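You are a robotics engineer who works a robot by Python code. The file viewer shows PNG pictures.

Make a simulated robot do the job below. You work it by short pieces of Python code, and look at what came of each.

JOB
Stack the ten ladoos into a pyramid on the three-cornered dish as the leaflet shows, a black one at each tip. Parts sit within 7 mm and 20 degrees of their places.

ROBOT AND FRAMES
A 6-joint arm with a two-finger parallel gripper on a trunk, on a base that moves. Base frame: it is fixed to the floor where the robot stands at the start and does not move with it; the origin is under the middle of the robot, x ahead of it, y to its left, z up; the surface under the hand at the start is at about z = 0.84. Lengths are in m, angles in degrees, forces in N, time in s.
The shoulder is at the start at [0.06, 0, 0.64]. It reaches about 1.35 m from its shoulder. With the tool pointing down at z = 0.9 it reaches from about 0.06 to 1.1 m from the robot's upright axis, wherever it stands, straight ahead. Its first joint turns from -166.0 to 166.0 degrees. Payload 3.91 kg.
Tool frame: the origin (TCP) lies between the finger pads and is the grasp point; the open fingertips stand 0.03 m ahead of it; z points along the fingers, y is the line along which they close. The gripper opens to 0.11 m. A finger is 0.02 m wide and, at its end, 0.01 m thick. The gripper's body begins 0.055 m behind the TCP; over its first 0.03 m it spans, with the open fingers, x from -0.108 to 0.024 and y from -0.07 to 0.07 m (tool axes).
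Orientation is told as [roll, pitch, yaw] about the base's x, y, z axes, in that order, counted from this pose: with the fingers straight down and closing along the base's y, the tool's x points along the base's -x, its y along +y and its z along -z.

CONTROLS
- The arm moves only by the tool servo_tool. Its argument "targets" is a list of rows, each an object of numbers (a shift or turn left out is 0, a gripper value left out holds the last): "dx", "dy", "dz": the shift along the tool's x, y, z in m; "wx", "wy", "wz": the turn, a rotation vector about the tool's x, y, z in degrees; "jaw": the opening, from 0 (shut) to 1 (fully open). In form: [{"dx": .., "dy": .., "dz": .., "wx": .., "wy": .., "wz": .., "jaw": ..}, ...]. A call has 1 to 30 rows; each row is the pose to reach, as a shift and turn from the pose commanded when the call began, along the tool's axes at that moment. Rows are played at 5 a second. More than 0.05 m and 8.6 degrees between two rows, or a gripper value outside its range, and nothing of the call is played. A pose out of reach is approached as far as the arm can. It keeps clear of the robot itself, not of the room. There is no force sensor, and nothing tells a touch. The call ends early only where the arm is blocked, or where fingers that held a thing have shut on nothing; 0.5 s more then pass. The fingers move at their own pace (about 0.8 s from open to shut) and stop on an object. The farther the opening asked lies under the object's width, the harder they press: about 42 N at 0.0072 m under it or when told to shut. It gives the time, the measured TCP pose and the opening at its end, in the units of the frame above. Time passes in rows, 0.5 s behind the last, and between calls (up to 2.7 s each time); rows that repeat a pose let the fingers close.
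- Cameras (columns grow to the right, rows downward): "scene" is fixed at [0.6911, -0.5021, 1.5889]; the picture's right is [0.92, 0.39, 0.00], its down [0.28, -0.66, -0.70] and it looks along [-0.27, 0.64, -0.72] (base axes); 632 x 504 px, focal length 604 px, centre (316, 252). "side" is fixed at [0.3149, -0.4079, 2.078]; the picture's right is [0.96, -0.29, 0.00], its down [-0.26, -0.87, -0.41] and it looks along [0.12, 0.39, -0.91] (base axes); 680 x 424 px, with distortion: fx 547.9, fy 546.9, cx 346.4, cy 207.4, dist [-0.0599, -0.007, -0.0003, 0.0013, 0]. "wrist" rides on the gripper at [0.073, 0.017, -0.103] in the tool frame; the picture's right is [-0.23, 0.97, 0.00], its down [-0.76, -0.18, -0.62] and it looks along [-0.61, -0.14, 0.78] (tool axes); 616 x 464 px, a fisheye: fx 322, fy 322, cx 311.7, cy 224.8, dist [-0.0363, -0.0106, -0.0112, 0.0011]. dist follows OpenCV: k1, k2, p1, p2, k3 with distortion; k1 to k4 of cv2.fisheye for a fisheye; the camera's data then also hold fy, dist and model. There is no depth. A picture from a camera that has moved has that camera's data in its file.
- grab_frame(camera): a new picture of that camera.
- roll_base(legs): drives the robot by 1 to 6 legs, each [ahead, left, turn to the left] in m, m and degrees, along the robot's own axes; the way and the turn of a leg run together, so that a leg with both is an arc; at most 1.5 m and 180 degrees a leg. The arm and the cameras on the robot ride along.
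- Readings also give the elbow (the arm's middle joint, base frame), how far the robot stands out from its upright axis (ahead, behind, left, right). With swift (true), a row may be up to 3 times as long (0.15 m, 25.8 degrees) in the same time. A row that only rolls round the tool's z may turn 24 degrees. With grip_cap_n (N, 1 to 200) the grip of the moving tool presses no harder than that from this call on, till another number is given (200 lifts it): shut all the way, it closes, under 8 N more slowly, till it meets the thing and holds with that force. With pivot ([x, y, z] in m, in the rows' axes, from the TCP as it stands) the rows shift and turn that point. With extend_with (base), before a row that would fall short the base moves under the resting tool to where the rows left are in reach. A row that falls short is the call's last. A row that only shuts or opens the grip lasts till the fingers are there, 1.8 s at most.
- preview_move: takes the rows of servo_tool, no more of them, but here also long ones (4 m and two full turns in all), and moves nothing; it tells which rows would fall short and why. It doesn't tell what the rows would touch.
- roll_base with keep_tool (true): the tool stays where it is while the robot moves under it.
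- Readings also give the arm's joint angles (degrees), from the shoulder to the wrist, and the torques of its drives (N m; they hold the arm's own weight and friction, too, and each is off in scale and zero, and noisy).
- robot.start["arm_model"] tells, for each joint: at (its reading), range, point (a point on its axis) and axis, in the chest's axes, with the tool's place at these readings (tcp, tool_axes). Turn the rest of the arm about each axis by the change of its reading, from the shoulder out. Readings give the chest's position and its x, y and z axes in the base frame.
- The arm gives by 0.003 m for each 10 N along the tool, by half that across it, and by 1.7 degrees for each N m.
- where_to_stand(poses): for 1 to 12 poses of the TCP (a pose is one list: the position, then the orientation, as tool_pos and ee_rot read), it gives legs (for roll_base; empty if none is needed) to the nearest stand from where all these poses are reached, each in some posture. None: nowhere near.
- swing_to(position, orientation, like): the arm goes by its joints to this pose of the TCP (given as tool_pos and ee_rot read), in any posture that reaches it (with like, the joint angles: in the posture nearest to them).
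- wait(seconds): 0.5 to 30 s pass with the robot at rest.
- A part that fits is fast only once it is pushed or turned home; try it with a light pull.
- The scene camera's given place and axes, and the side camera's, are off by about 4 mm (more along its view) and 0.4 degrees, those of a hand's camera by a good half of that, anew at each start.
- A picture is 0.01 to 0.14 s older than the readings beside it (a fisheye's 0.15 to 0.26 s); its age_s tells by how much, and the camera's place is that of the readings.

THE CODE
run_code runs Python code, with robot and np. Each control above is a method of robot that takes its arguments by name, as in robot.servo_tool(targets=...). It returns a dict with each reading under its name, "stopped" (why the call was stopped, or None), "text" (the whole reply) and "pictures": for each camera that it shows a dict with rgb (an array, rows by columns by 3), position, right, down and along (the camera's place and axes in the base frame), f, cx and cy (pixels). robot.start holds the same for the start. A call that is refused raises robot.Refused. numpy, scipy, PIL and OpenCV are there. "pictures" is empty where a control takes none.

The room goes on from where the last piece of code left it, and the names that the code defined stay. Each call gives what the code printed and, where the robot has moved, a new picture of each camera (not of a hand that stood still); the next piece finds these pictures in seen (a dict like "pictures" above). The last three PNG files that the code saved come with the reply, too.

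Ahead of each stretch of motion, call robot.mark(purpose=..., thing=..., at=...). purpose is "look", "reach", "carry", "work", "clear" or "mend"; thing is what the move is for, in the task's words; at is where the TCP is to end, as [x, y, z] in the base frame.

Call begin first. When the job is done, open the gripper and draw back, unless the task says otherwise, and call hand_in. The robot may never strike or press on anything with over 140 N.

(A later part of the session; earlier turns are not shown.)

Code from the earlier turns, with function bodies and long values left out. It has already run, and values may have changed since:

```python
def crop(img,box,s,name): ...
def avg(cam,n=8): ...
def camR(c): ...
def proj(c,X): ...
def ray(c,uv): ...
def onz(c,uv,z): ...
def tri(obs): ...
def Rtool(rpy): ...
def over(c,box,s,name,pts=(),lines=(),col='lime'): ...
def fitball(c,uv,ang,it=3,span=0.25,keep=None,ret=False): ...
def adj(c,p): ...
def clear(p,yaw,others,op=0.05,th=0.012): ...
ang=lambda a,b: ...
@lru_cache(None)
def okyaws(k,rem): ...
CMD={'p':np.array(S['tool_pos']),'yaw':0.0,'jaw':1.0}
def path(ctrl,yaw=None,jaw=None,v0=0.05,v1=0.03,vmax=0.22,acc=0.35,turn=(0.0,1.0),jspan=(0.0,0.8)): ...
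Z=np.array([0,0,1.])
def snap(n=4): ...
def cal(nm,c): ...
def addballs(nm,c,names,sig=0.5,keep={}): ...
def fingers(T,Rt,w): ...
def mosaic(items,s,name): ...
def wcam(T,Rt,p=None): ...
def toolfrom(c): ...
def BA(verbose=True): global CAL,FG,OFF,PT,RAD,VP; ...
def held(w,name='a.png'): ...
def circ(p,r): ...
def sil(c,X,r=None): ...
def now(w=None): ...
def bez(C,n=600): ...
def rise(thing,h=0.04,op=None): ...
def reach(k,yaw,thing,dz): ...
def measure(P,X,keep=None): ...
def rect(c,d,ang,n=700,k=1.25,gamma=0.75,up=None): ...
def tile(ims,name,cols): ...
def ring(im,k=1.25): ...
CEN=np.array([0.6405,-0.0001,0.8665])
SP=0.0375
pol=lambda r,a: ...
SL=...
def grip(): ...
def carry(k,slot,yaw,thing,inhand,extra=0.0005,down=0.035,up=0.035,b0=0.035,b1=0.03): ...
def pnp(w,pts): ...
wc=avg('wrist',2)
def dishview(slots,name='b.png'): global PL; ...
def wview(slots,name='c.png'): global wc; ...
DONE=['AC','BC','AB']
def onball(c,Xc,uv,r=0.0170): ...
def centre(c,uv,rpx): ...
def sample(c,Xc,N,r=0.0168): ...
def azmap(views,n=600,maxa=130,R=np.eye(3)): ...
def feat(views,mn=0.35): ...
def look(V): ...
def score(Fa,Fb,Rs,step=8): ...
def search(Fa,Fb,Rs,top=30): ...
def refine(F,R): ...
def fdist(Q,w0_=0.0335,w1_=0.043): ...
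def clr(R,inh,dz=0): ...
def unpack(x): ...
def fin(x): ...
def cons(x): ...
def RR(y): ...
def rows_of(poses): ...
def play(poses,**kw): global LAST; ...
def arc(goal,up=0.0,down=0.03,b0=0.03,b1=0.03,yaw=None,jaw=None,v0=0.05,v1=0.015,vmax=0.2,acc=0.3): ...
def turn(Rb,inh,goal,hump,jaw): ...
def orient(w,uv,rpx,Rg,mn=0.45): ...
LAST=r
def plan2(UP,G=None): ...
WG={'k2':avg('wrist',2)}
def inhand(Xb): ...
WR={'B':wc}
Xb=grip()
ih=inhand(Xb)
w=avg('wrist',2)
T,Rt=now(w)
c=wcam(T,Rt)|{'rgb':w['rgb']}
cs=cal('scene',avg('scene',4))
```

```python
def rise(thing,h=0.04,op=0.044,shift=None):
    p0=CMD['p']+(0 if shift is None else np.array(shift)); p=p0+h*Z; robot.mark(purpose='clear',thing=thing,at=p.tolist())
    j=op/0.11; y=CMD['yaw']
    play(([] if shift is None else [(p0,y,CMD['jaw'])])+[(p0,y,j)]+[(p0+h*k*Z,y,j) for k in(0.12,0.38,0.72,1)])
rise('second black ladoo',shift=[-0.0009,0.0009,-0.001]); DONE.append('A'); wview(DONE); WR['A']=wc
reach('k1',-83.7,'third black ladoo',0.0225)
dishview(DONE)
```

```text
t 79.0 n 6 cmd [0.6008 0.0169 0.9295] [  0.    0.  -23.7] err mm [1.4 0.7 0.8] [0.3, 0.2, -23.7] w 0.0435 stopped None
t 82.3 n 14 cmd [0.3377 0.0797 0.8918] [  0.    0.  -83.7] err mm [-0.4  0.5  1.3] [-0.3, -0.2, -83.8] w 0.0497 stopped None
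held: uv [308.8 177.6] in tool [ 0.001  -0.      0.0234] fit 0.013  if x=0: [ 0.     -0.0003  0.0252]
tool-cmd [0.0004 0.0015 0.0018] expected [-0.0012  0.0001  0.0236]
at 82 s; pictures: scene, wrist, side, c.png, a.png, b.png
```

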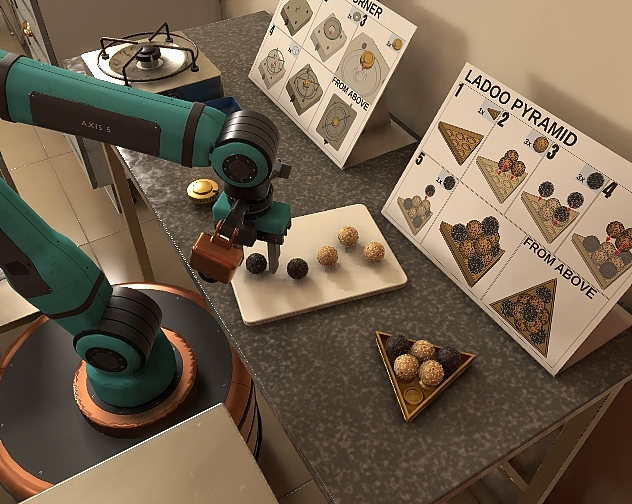

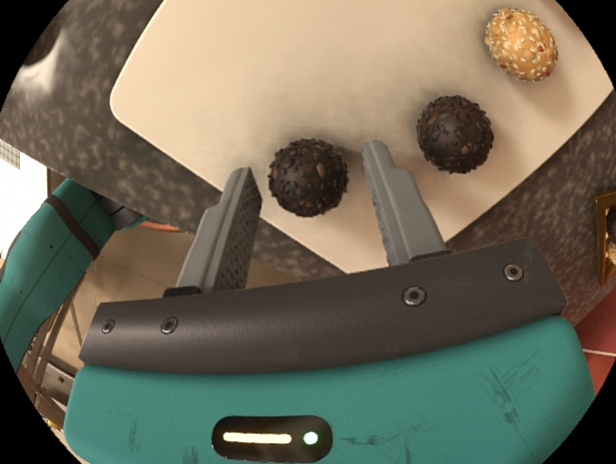

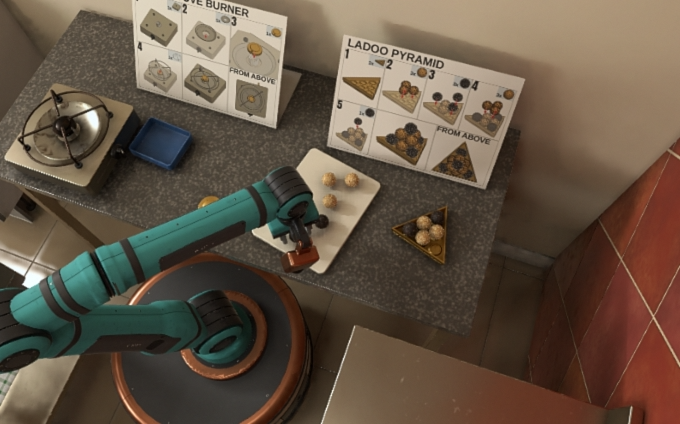

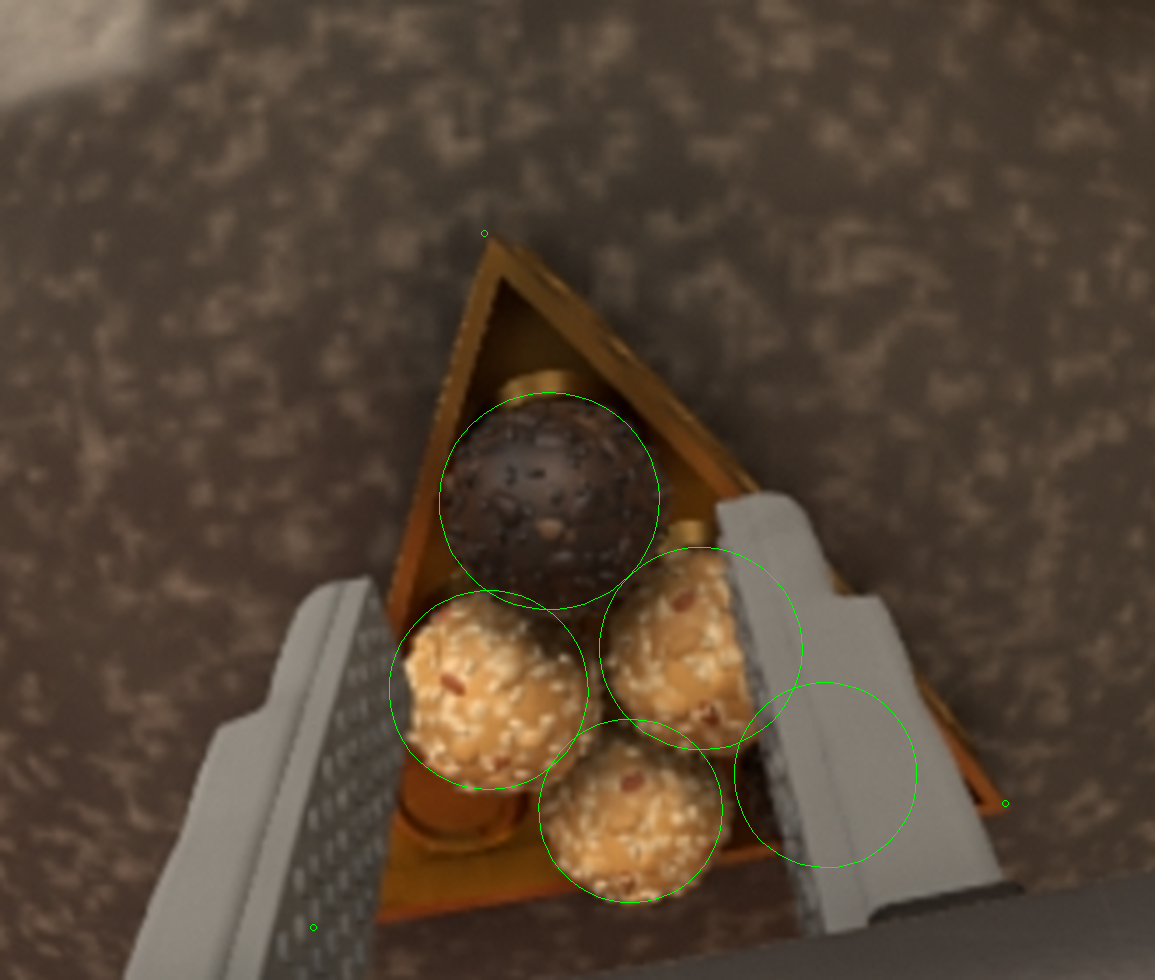

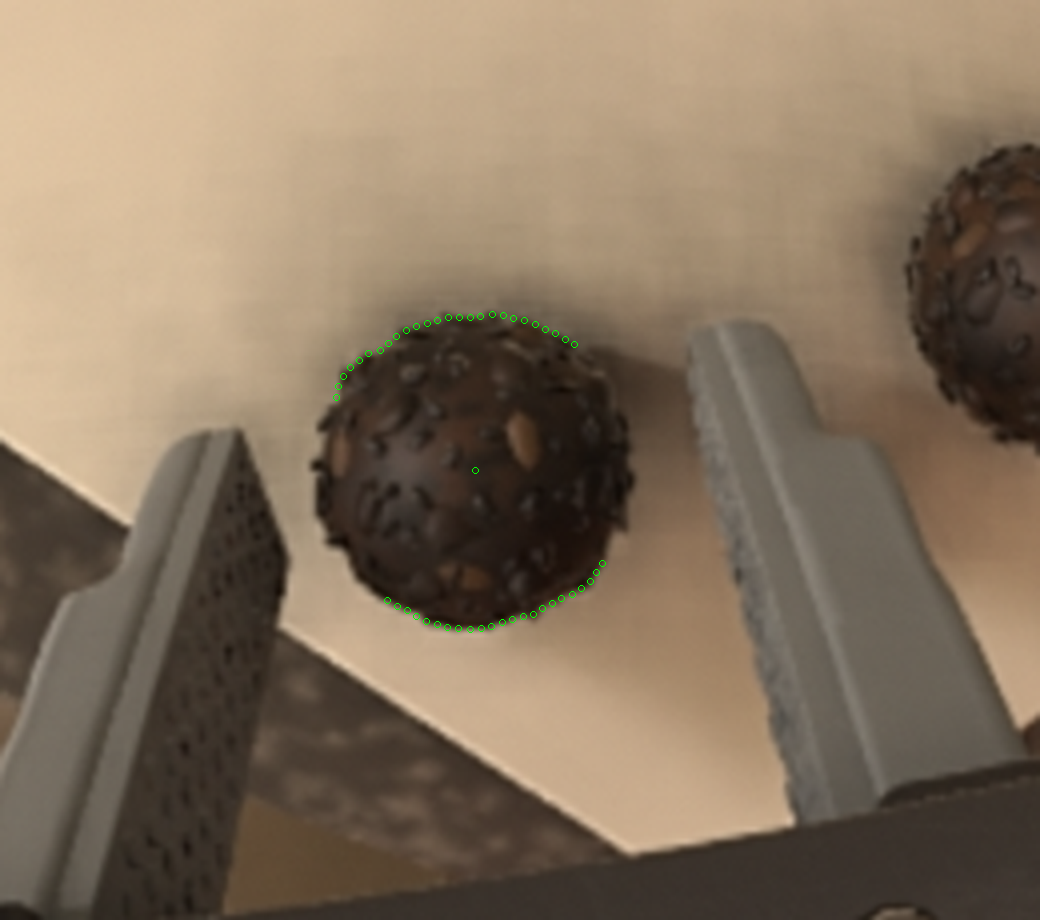

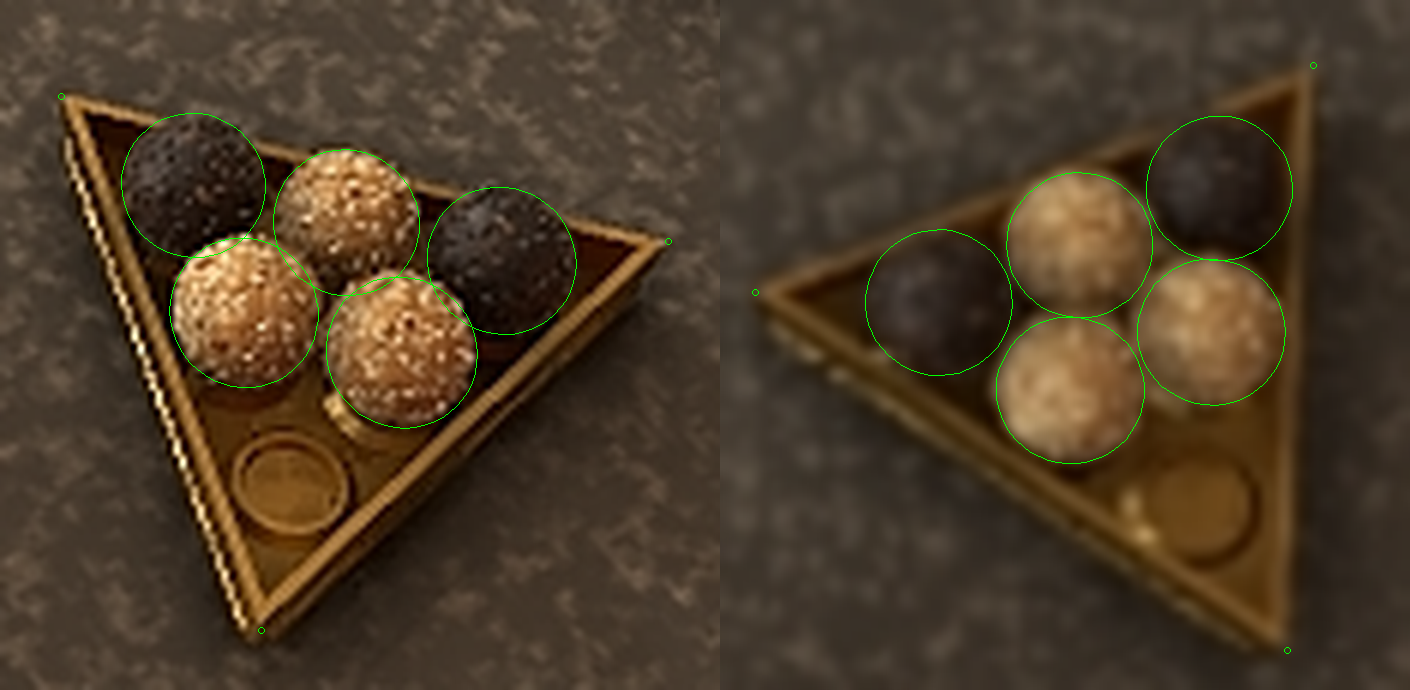

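```python
OFD=np.array([0.0002,0.0006,0.0003])
Xb=grip(); WG['k1']=avg('wrist',2); ih=inhand(Xb); ih[0]*=0.5
carry('k1','C',-83.7,'third black ladoo',ih,extra=0.8905-0.8665-ih[2],down=0.04,up=0.035)
```

```text
t 83.5 n 1 cmd [0.3377 0.0797 0.8918] [  0.    0.  -83.7] err mm [-1.5  0.6 -0. ] [0.1, 0.0, -83.8] w 0.0337 stopped None
held: uv [310.  179.5] in tool [0.0007 0.0004 0.0221] fit 0.013  if x=0: [0.     0.0003 0.0234]
{'g2': 3.7, 'g3': 4.0}
t 87.5 n 18 cmd [ 0.6451 -0.0441  0.8902] [  0.    0.  -83.7] err mm [1.5 0.3 1.5] [0.0, 0.0, -83.8] w 0.0337 stopped None
held: uv [309.9 177.1] in tool [0.0062 0.0018 0.0144] fit 0.018  if x=0: [0.     0.0002 0.0254]
tool-cmd [0.0014 0.0009 0.001 ] ball-slot [0.0013 0.0003 0.0025]
at 87 s; pictures: scene, wrist, side, a.png, b.png
```

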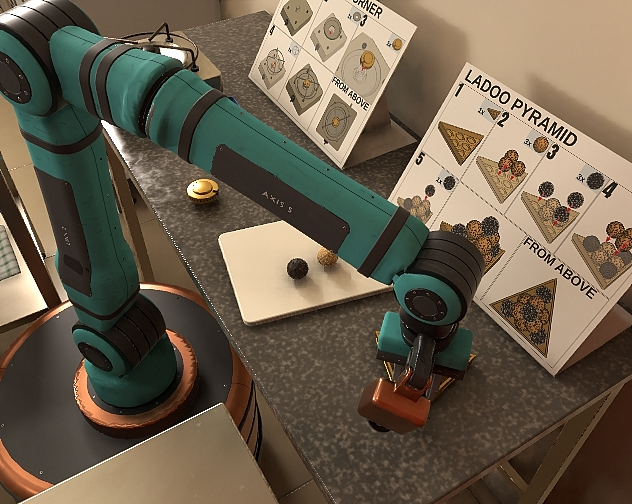

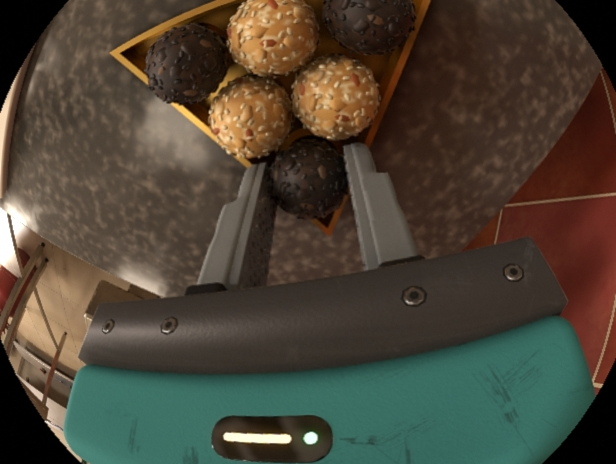

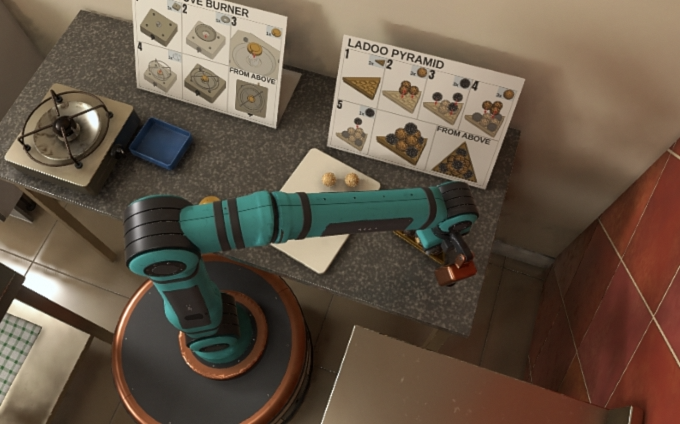

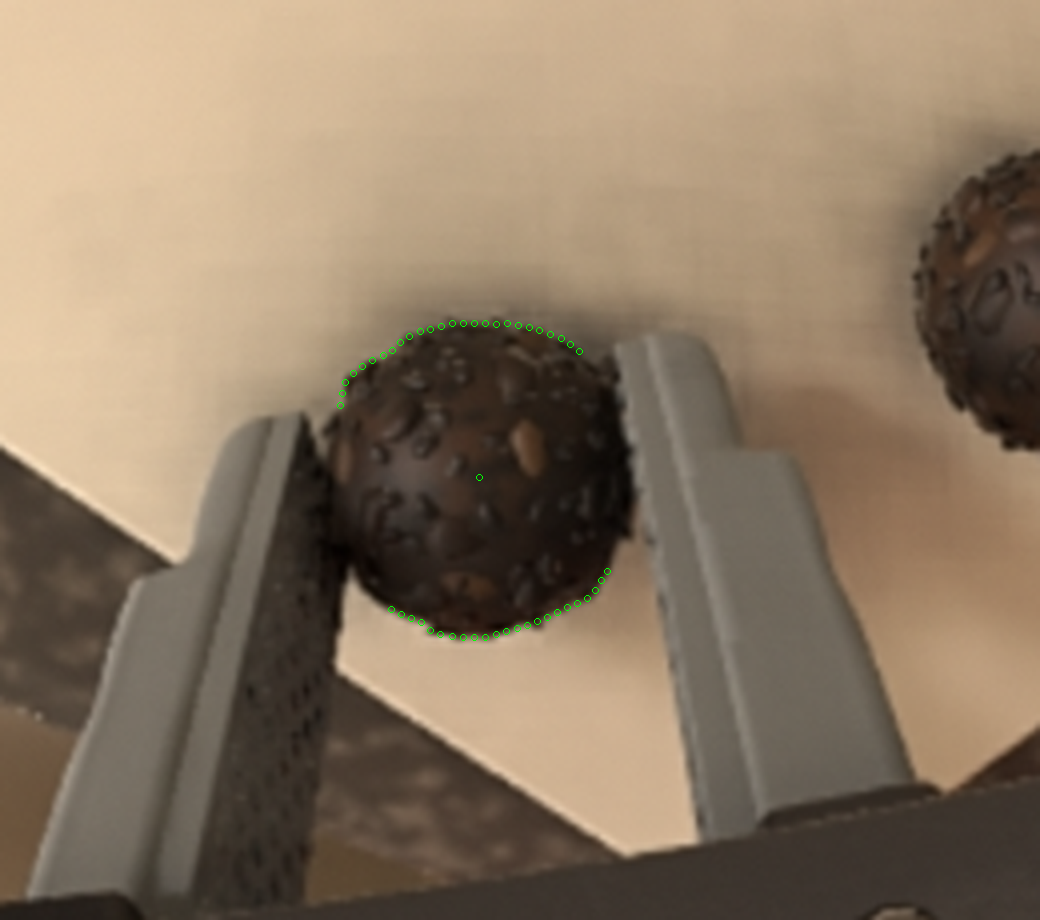

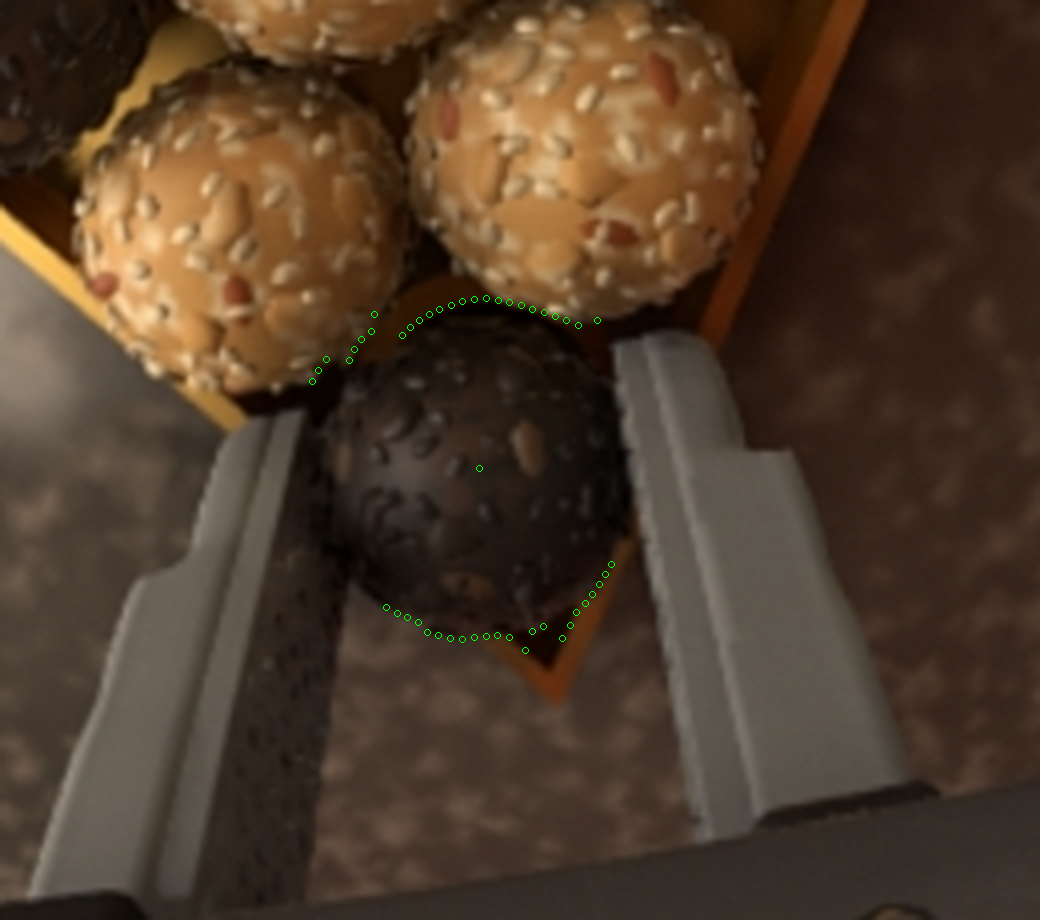

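```python
rise('third black ladoo'); DONE.append('C'); wview(DONE); WR['C']=wc
print(clear(PT['g4'],-60,[PT['g5'],PT['g6']]))
reach('g4',-60,'fourth golden ladoo',0.0233)
dishview(DONE)
```

```text
t 89.3 n 5 cmd [ 0.6451 -0.0441  0.9302] [  0.    0.  -83.7] err mm [-0.2  1.4  0.5] [0.0, 0.0, -83.8] w 0.0435 stopped None
0.014896397301719547
t 92.3 n 13 cmd [0.4533 0.1997 0.8926] [  0.   0. -60.] err mm [1.8 1.  0.3] [-0.1, 0.2, -59.9] w 0.0497 stopped None
held: uv [308.5 177. ] in tool [-0.0007 -0.0006  0.0271] fit 0.034  if x=0: [ 0.     -0.0004  0.0258]
tool-cmd [0.0014 0.001  0.0003] expected [-0.0003 -0.0011  0.0229]
at 92 s; pictures: scene, wrist, side, c.png, a.png, b.png
```

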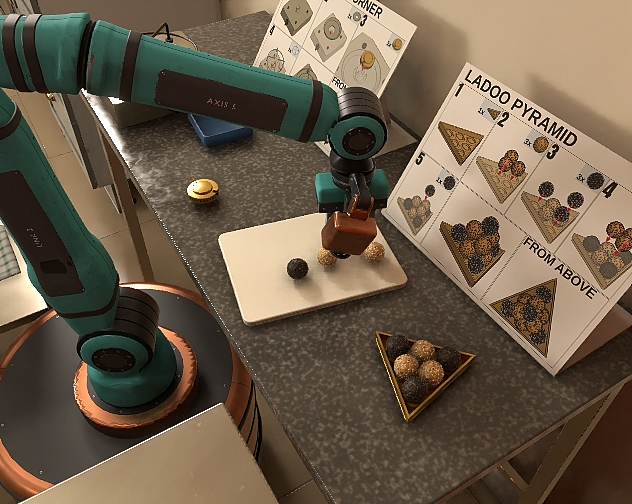

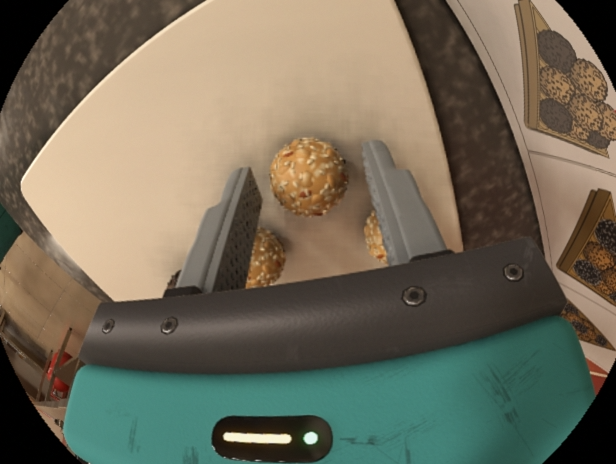

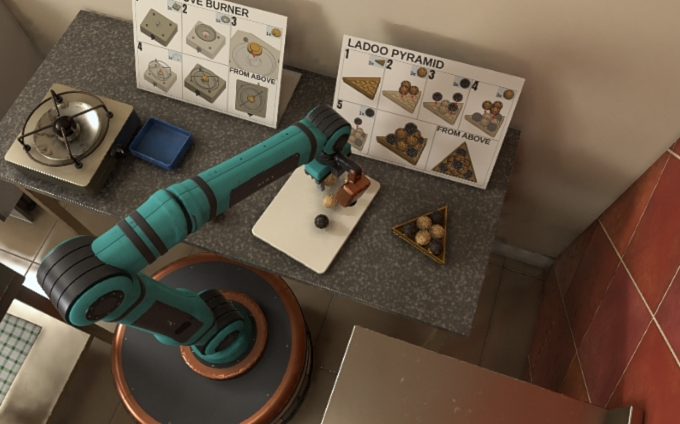

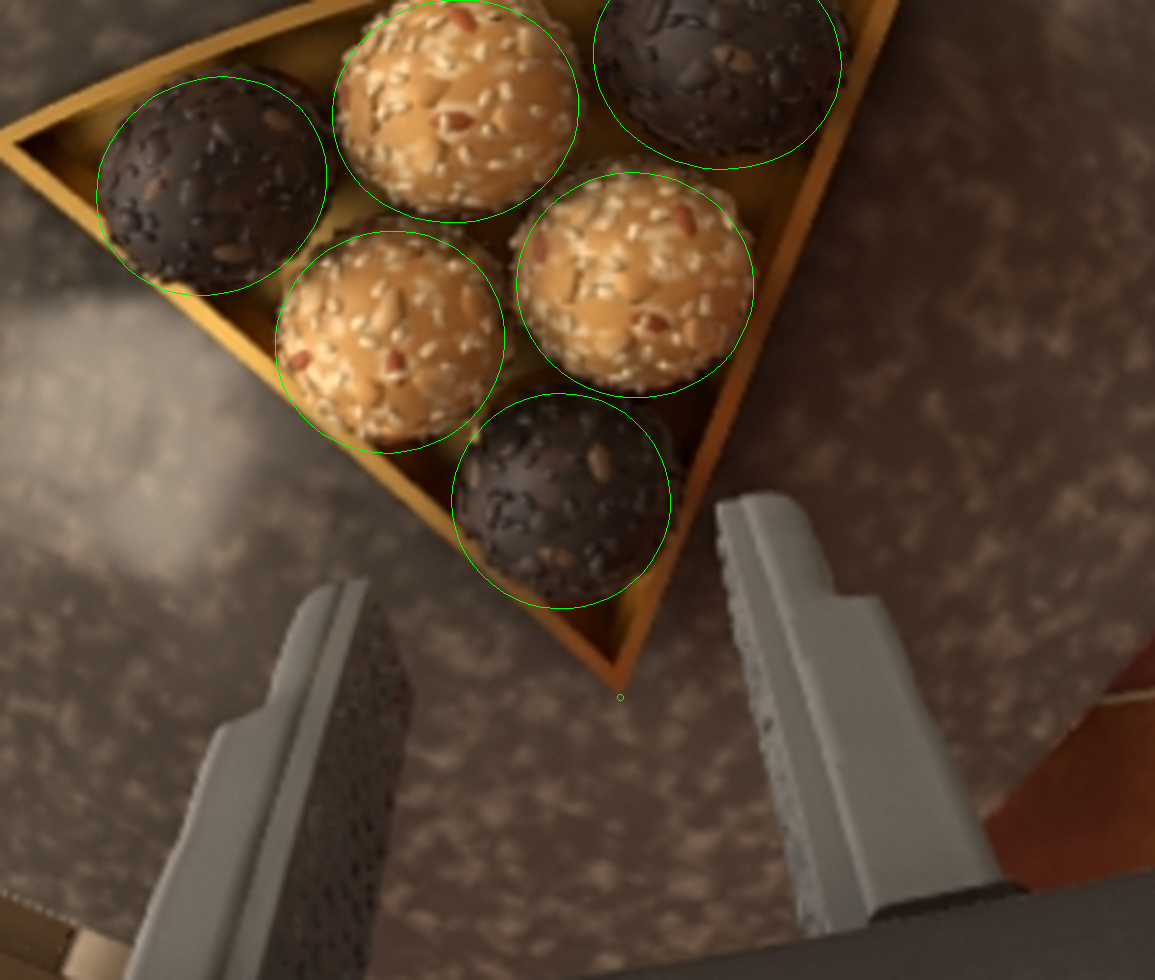

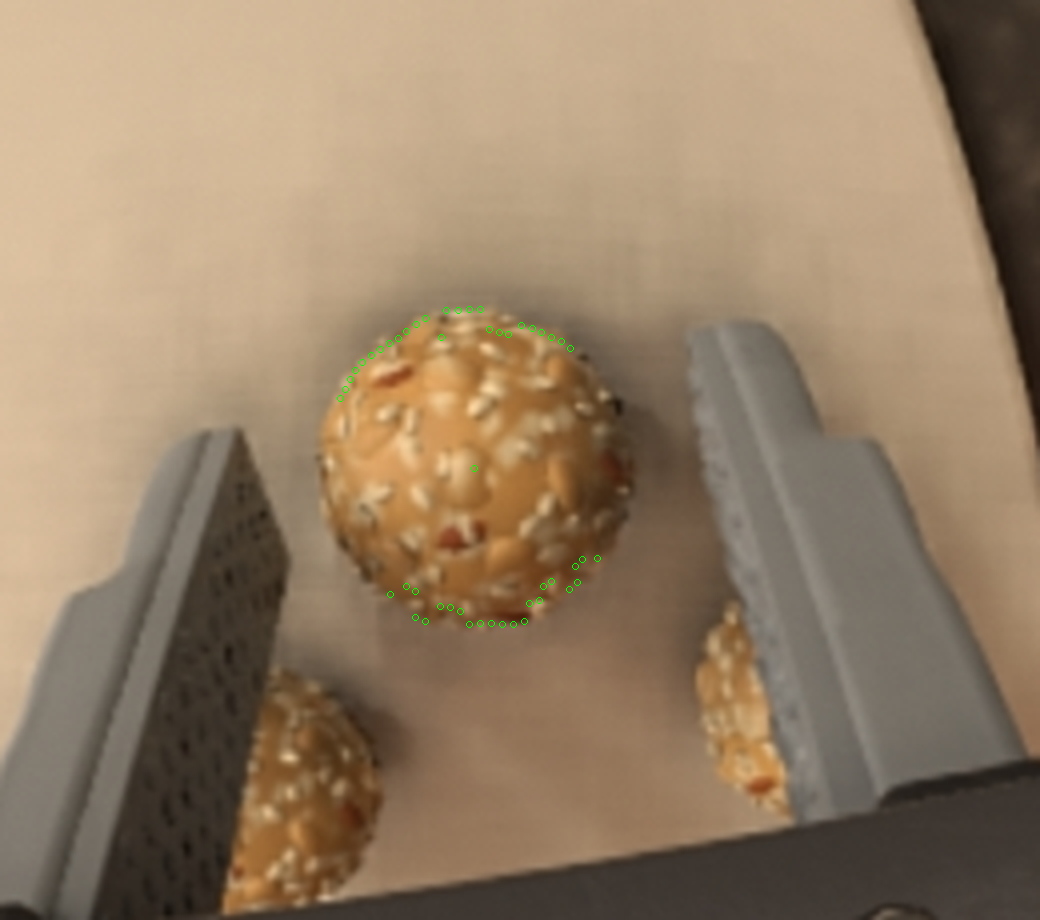

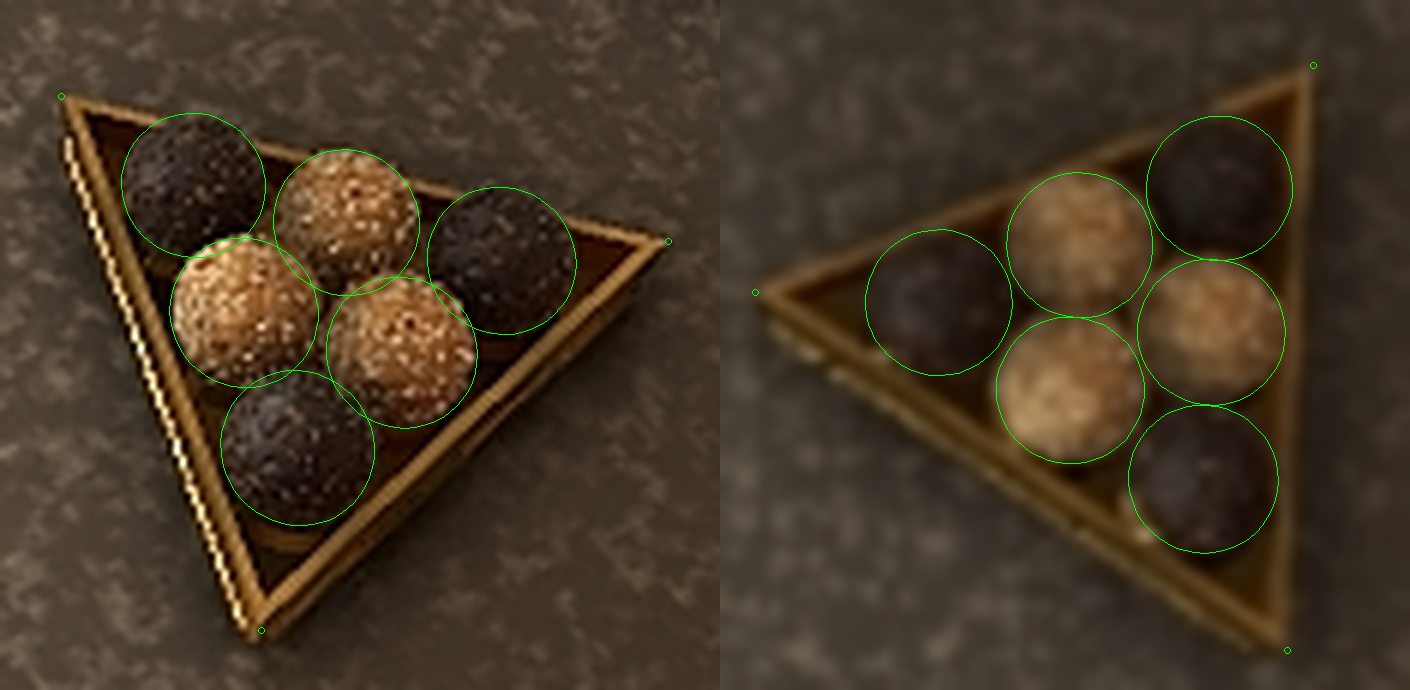

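```python
H=np.sqrt(0.0341**2-SP**2/3); print(H)
for k,t in{'uA':('A','AB','AC'),'uB':('B','AB','BC'),'uC':('C','AC','BC')}.items(): SL[k]=np.mean([SL[j] for j in t],0)+H*Z+np.array([0,0.0002,0])
SL['top']=CEN+2*H*Z
OFD=np.array([0.0003,0.0006,0.0004])
Xb=grip(); WG['g4']=avg('wrist',2)
carry('g4','uC',-60,'fourth golden ladoo',[0.0004,0,0.0231],extra=0.0005,down=0.025,up=0.04,b0=0.04,b1=0.025)
def pview(slots,name='c.png'):
    w=avg('wrist',2); c=wcam(*now(w))|{'rgb':w['rgb']}; over(c,(150,20,480,290),3.5,name,[PT[k] for k in 'ABC'],[sil(c,SL[k]) for k in slots]); print(LAST['joint torques'])
pview(DONE+['uC'])
```

```text
0.026345018504453546
t 93.5 n 1 cmd [0.4533 0.1997 0.8926] [  0.   0. -60.] err mm [1.9 1.  0.8] [-0.1, 0.3, -60.1] w 0.0335 stopped None
held: uv [308.8 179.2] in tool [ 0.0011 -0.      0.0219] fit 0.009  if x=0: [ 0.     -0.0003  0.0238]
{'g1': 16.9, 'g2': -0.2, 'g3': 0.0, 'k1': -0.8}
t 97.0 n 16 cmd [ 0.6428 -0.0224  0.916 ] [  0.   0. -60.] err mm [1.4 0.1 1.4] [-0.2, 0.2, -60.0] w 0.0335 stopped None
held: uv [308.4 178.6] in tool [ 0.0011 -0.0002  0.0225] fit 0.017  if x=0: [ 0.     -0.0005  0.0244]
tool-cmd [0.0007 0.0007 0.0012] ball-slot [0.0003 0.0002 0.0013]
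[1.5, -27.65, -0.14, -20.49, -0.18, -0.1, -0.09]
at 97 s; pictures: scene, wrist, side, a.png, b.png, c.png
```

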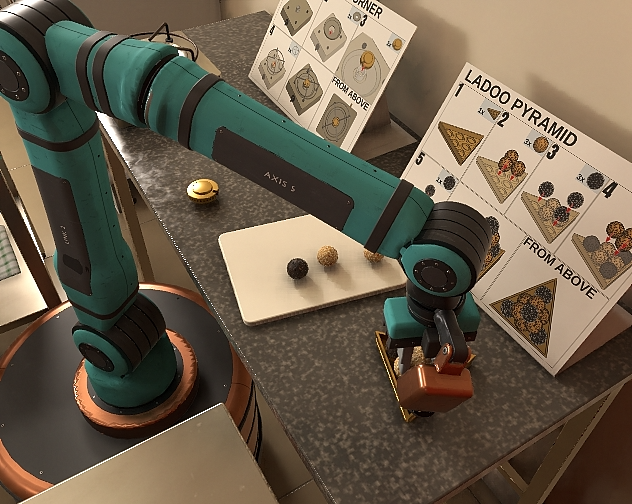

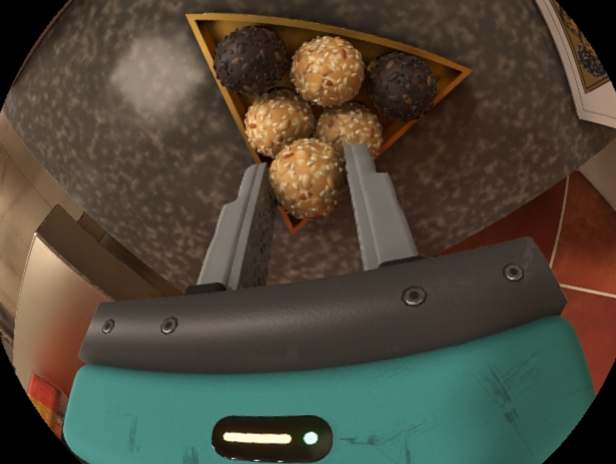

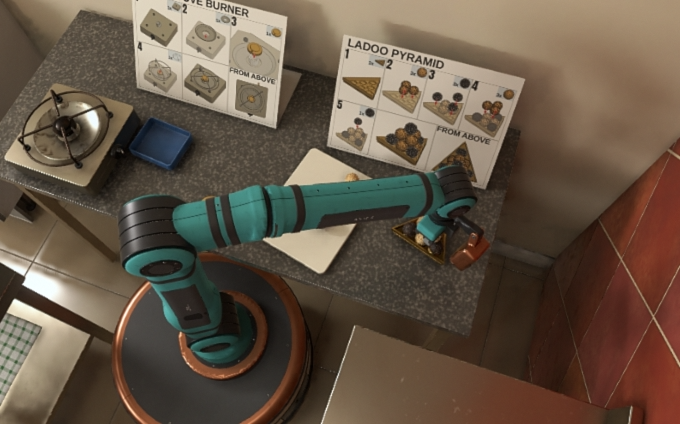

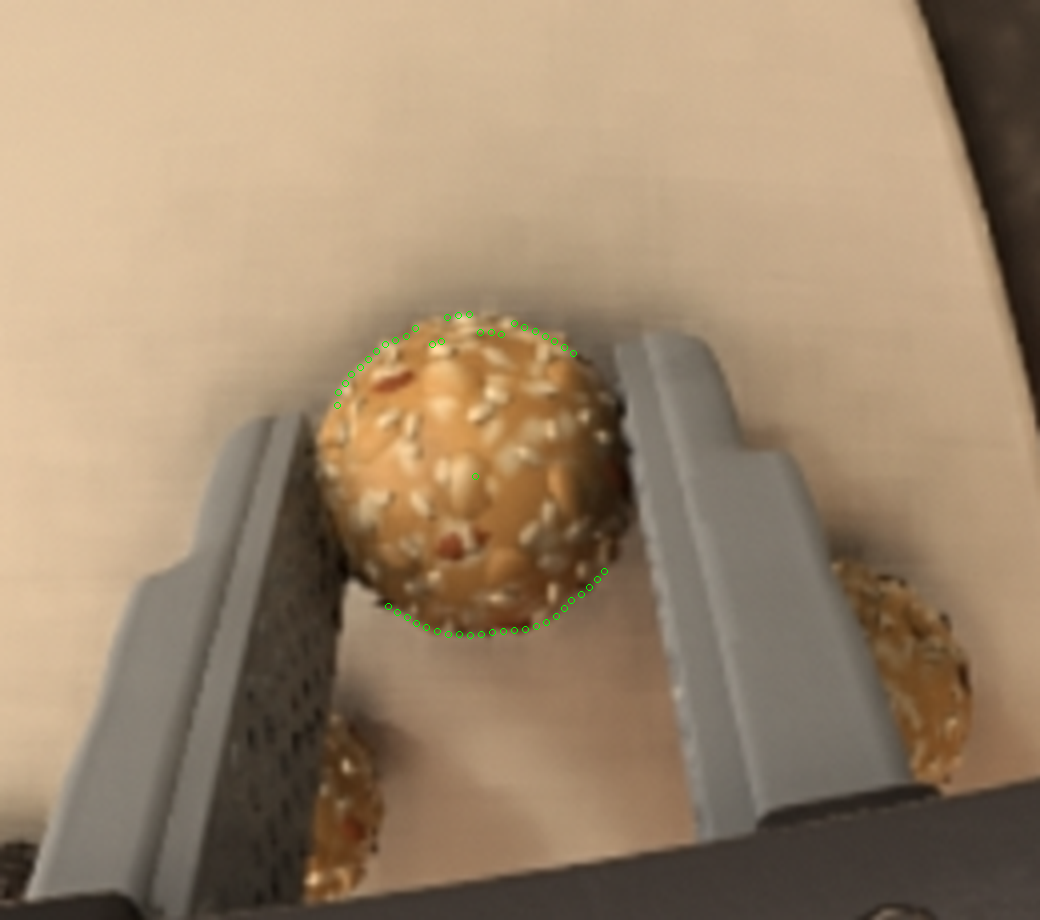

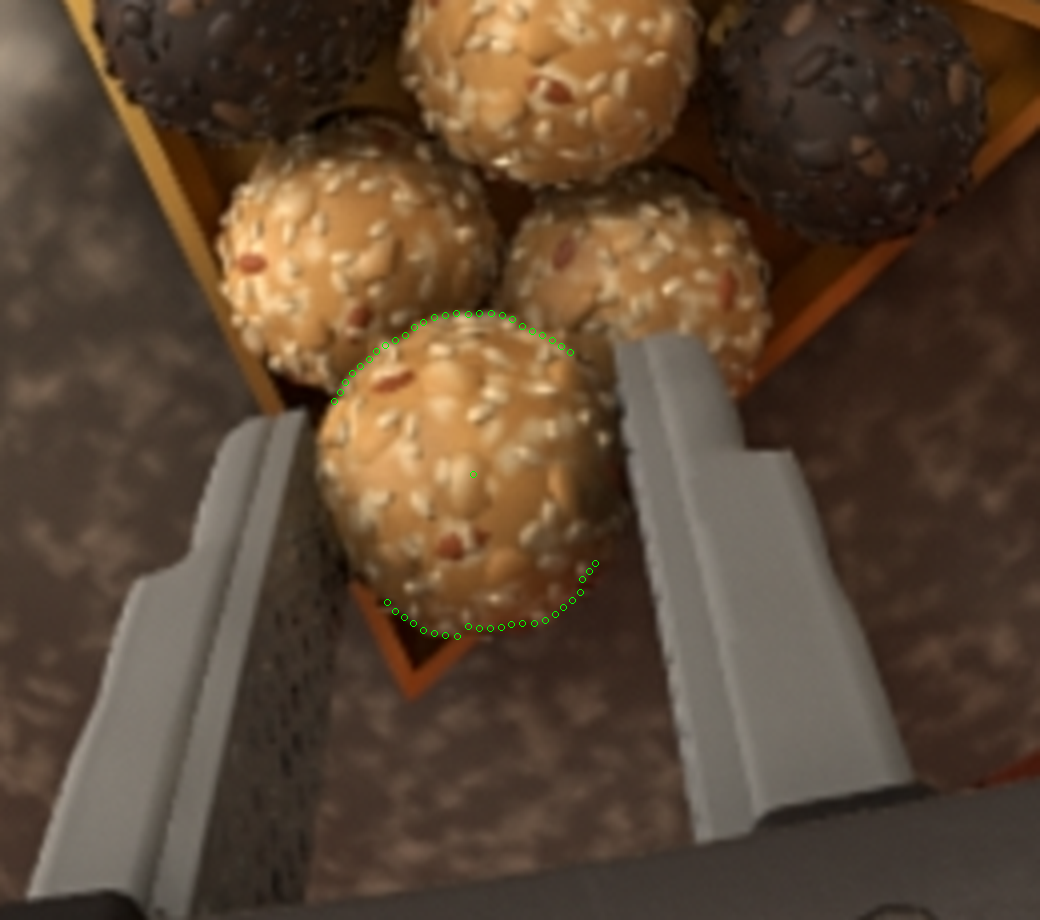

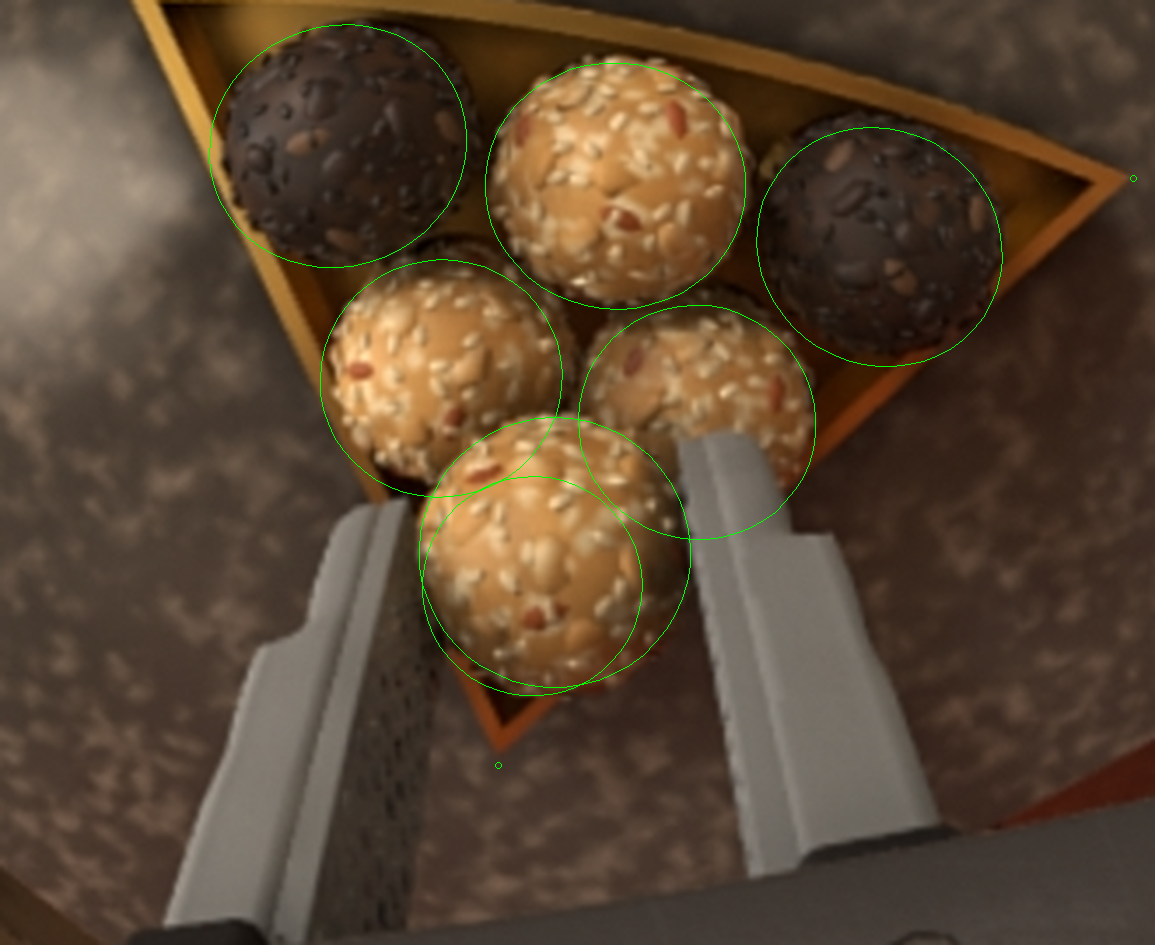

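```python
rise('fourth golden ladoo',h=0.035,shift=[0,0.0002,-0.001]); DONE.append('uC'); wview(DONE); WR['uC']=wc
OFB=np.array([0.0008,0.0005,0.0007])
reach('g5',-23.7,'fifth golden ladoo',0.0233)
dishview(DONE)
```

```text
t 98.8 n 6 cmd [ 0.6428 -0.0222  0.95  ] [  0.   0. -60.] err mm [0.3 0.9 1.1] [-0.2, 0.2, -60.1] w 0.0436 stopped None
t 101.6 n 12 cmd [0.5069 0.1818 0.8927] [  0.    0.  -23.7] err mm [-0.5  1.9  2.1] [-0.1, -0.1, -23.7] w 0.0496 stopped None
held: uv [308.4 177.3] in tool [ 0.0014 -0.0002  0.0232] fit 0.007  if x=0: [ 0.     -0.0005  0.0256]
tool-cmd [0.0002 0.0023 0.0016] expected [-0.0012 -0.0014  0.0243]
at 102 s; pictures: scene, wrist, side, c.png, a.png, b.png
```

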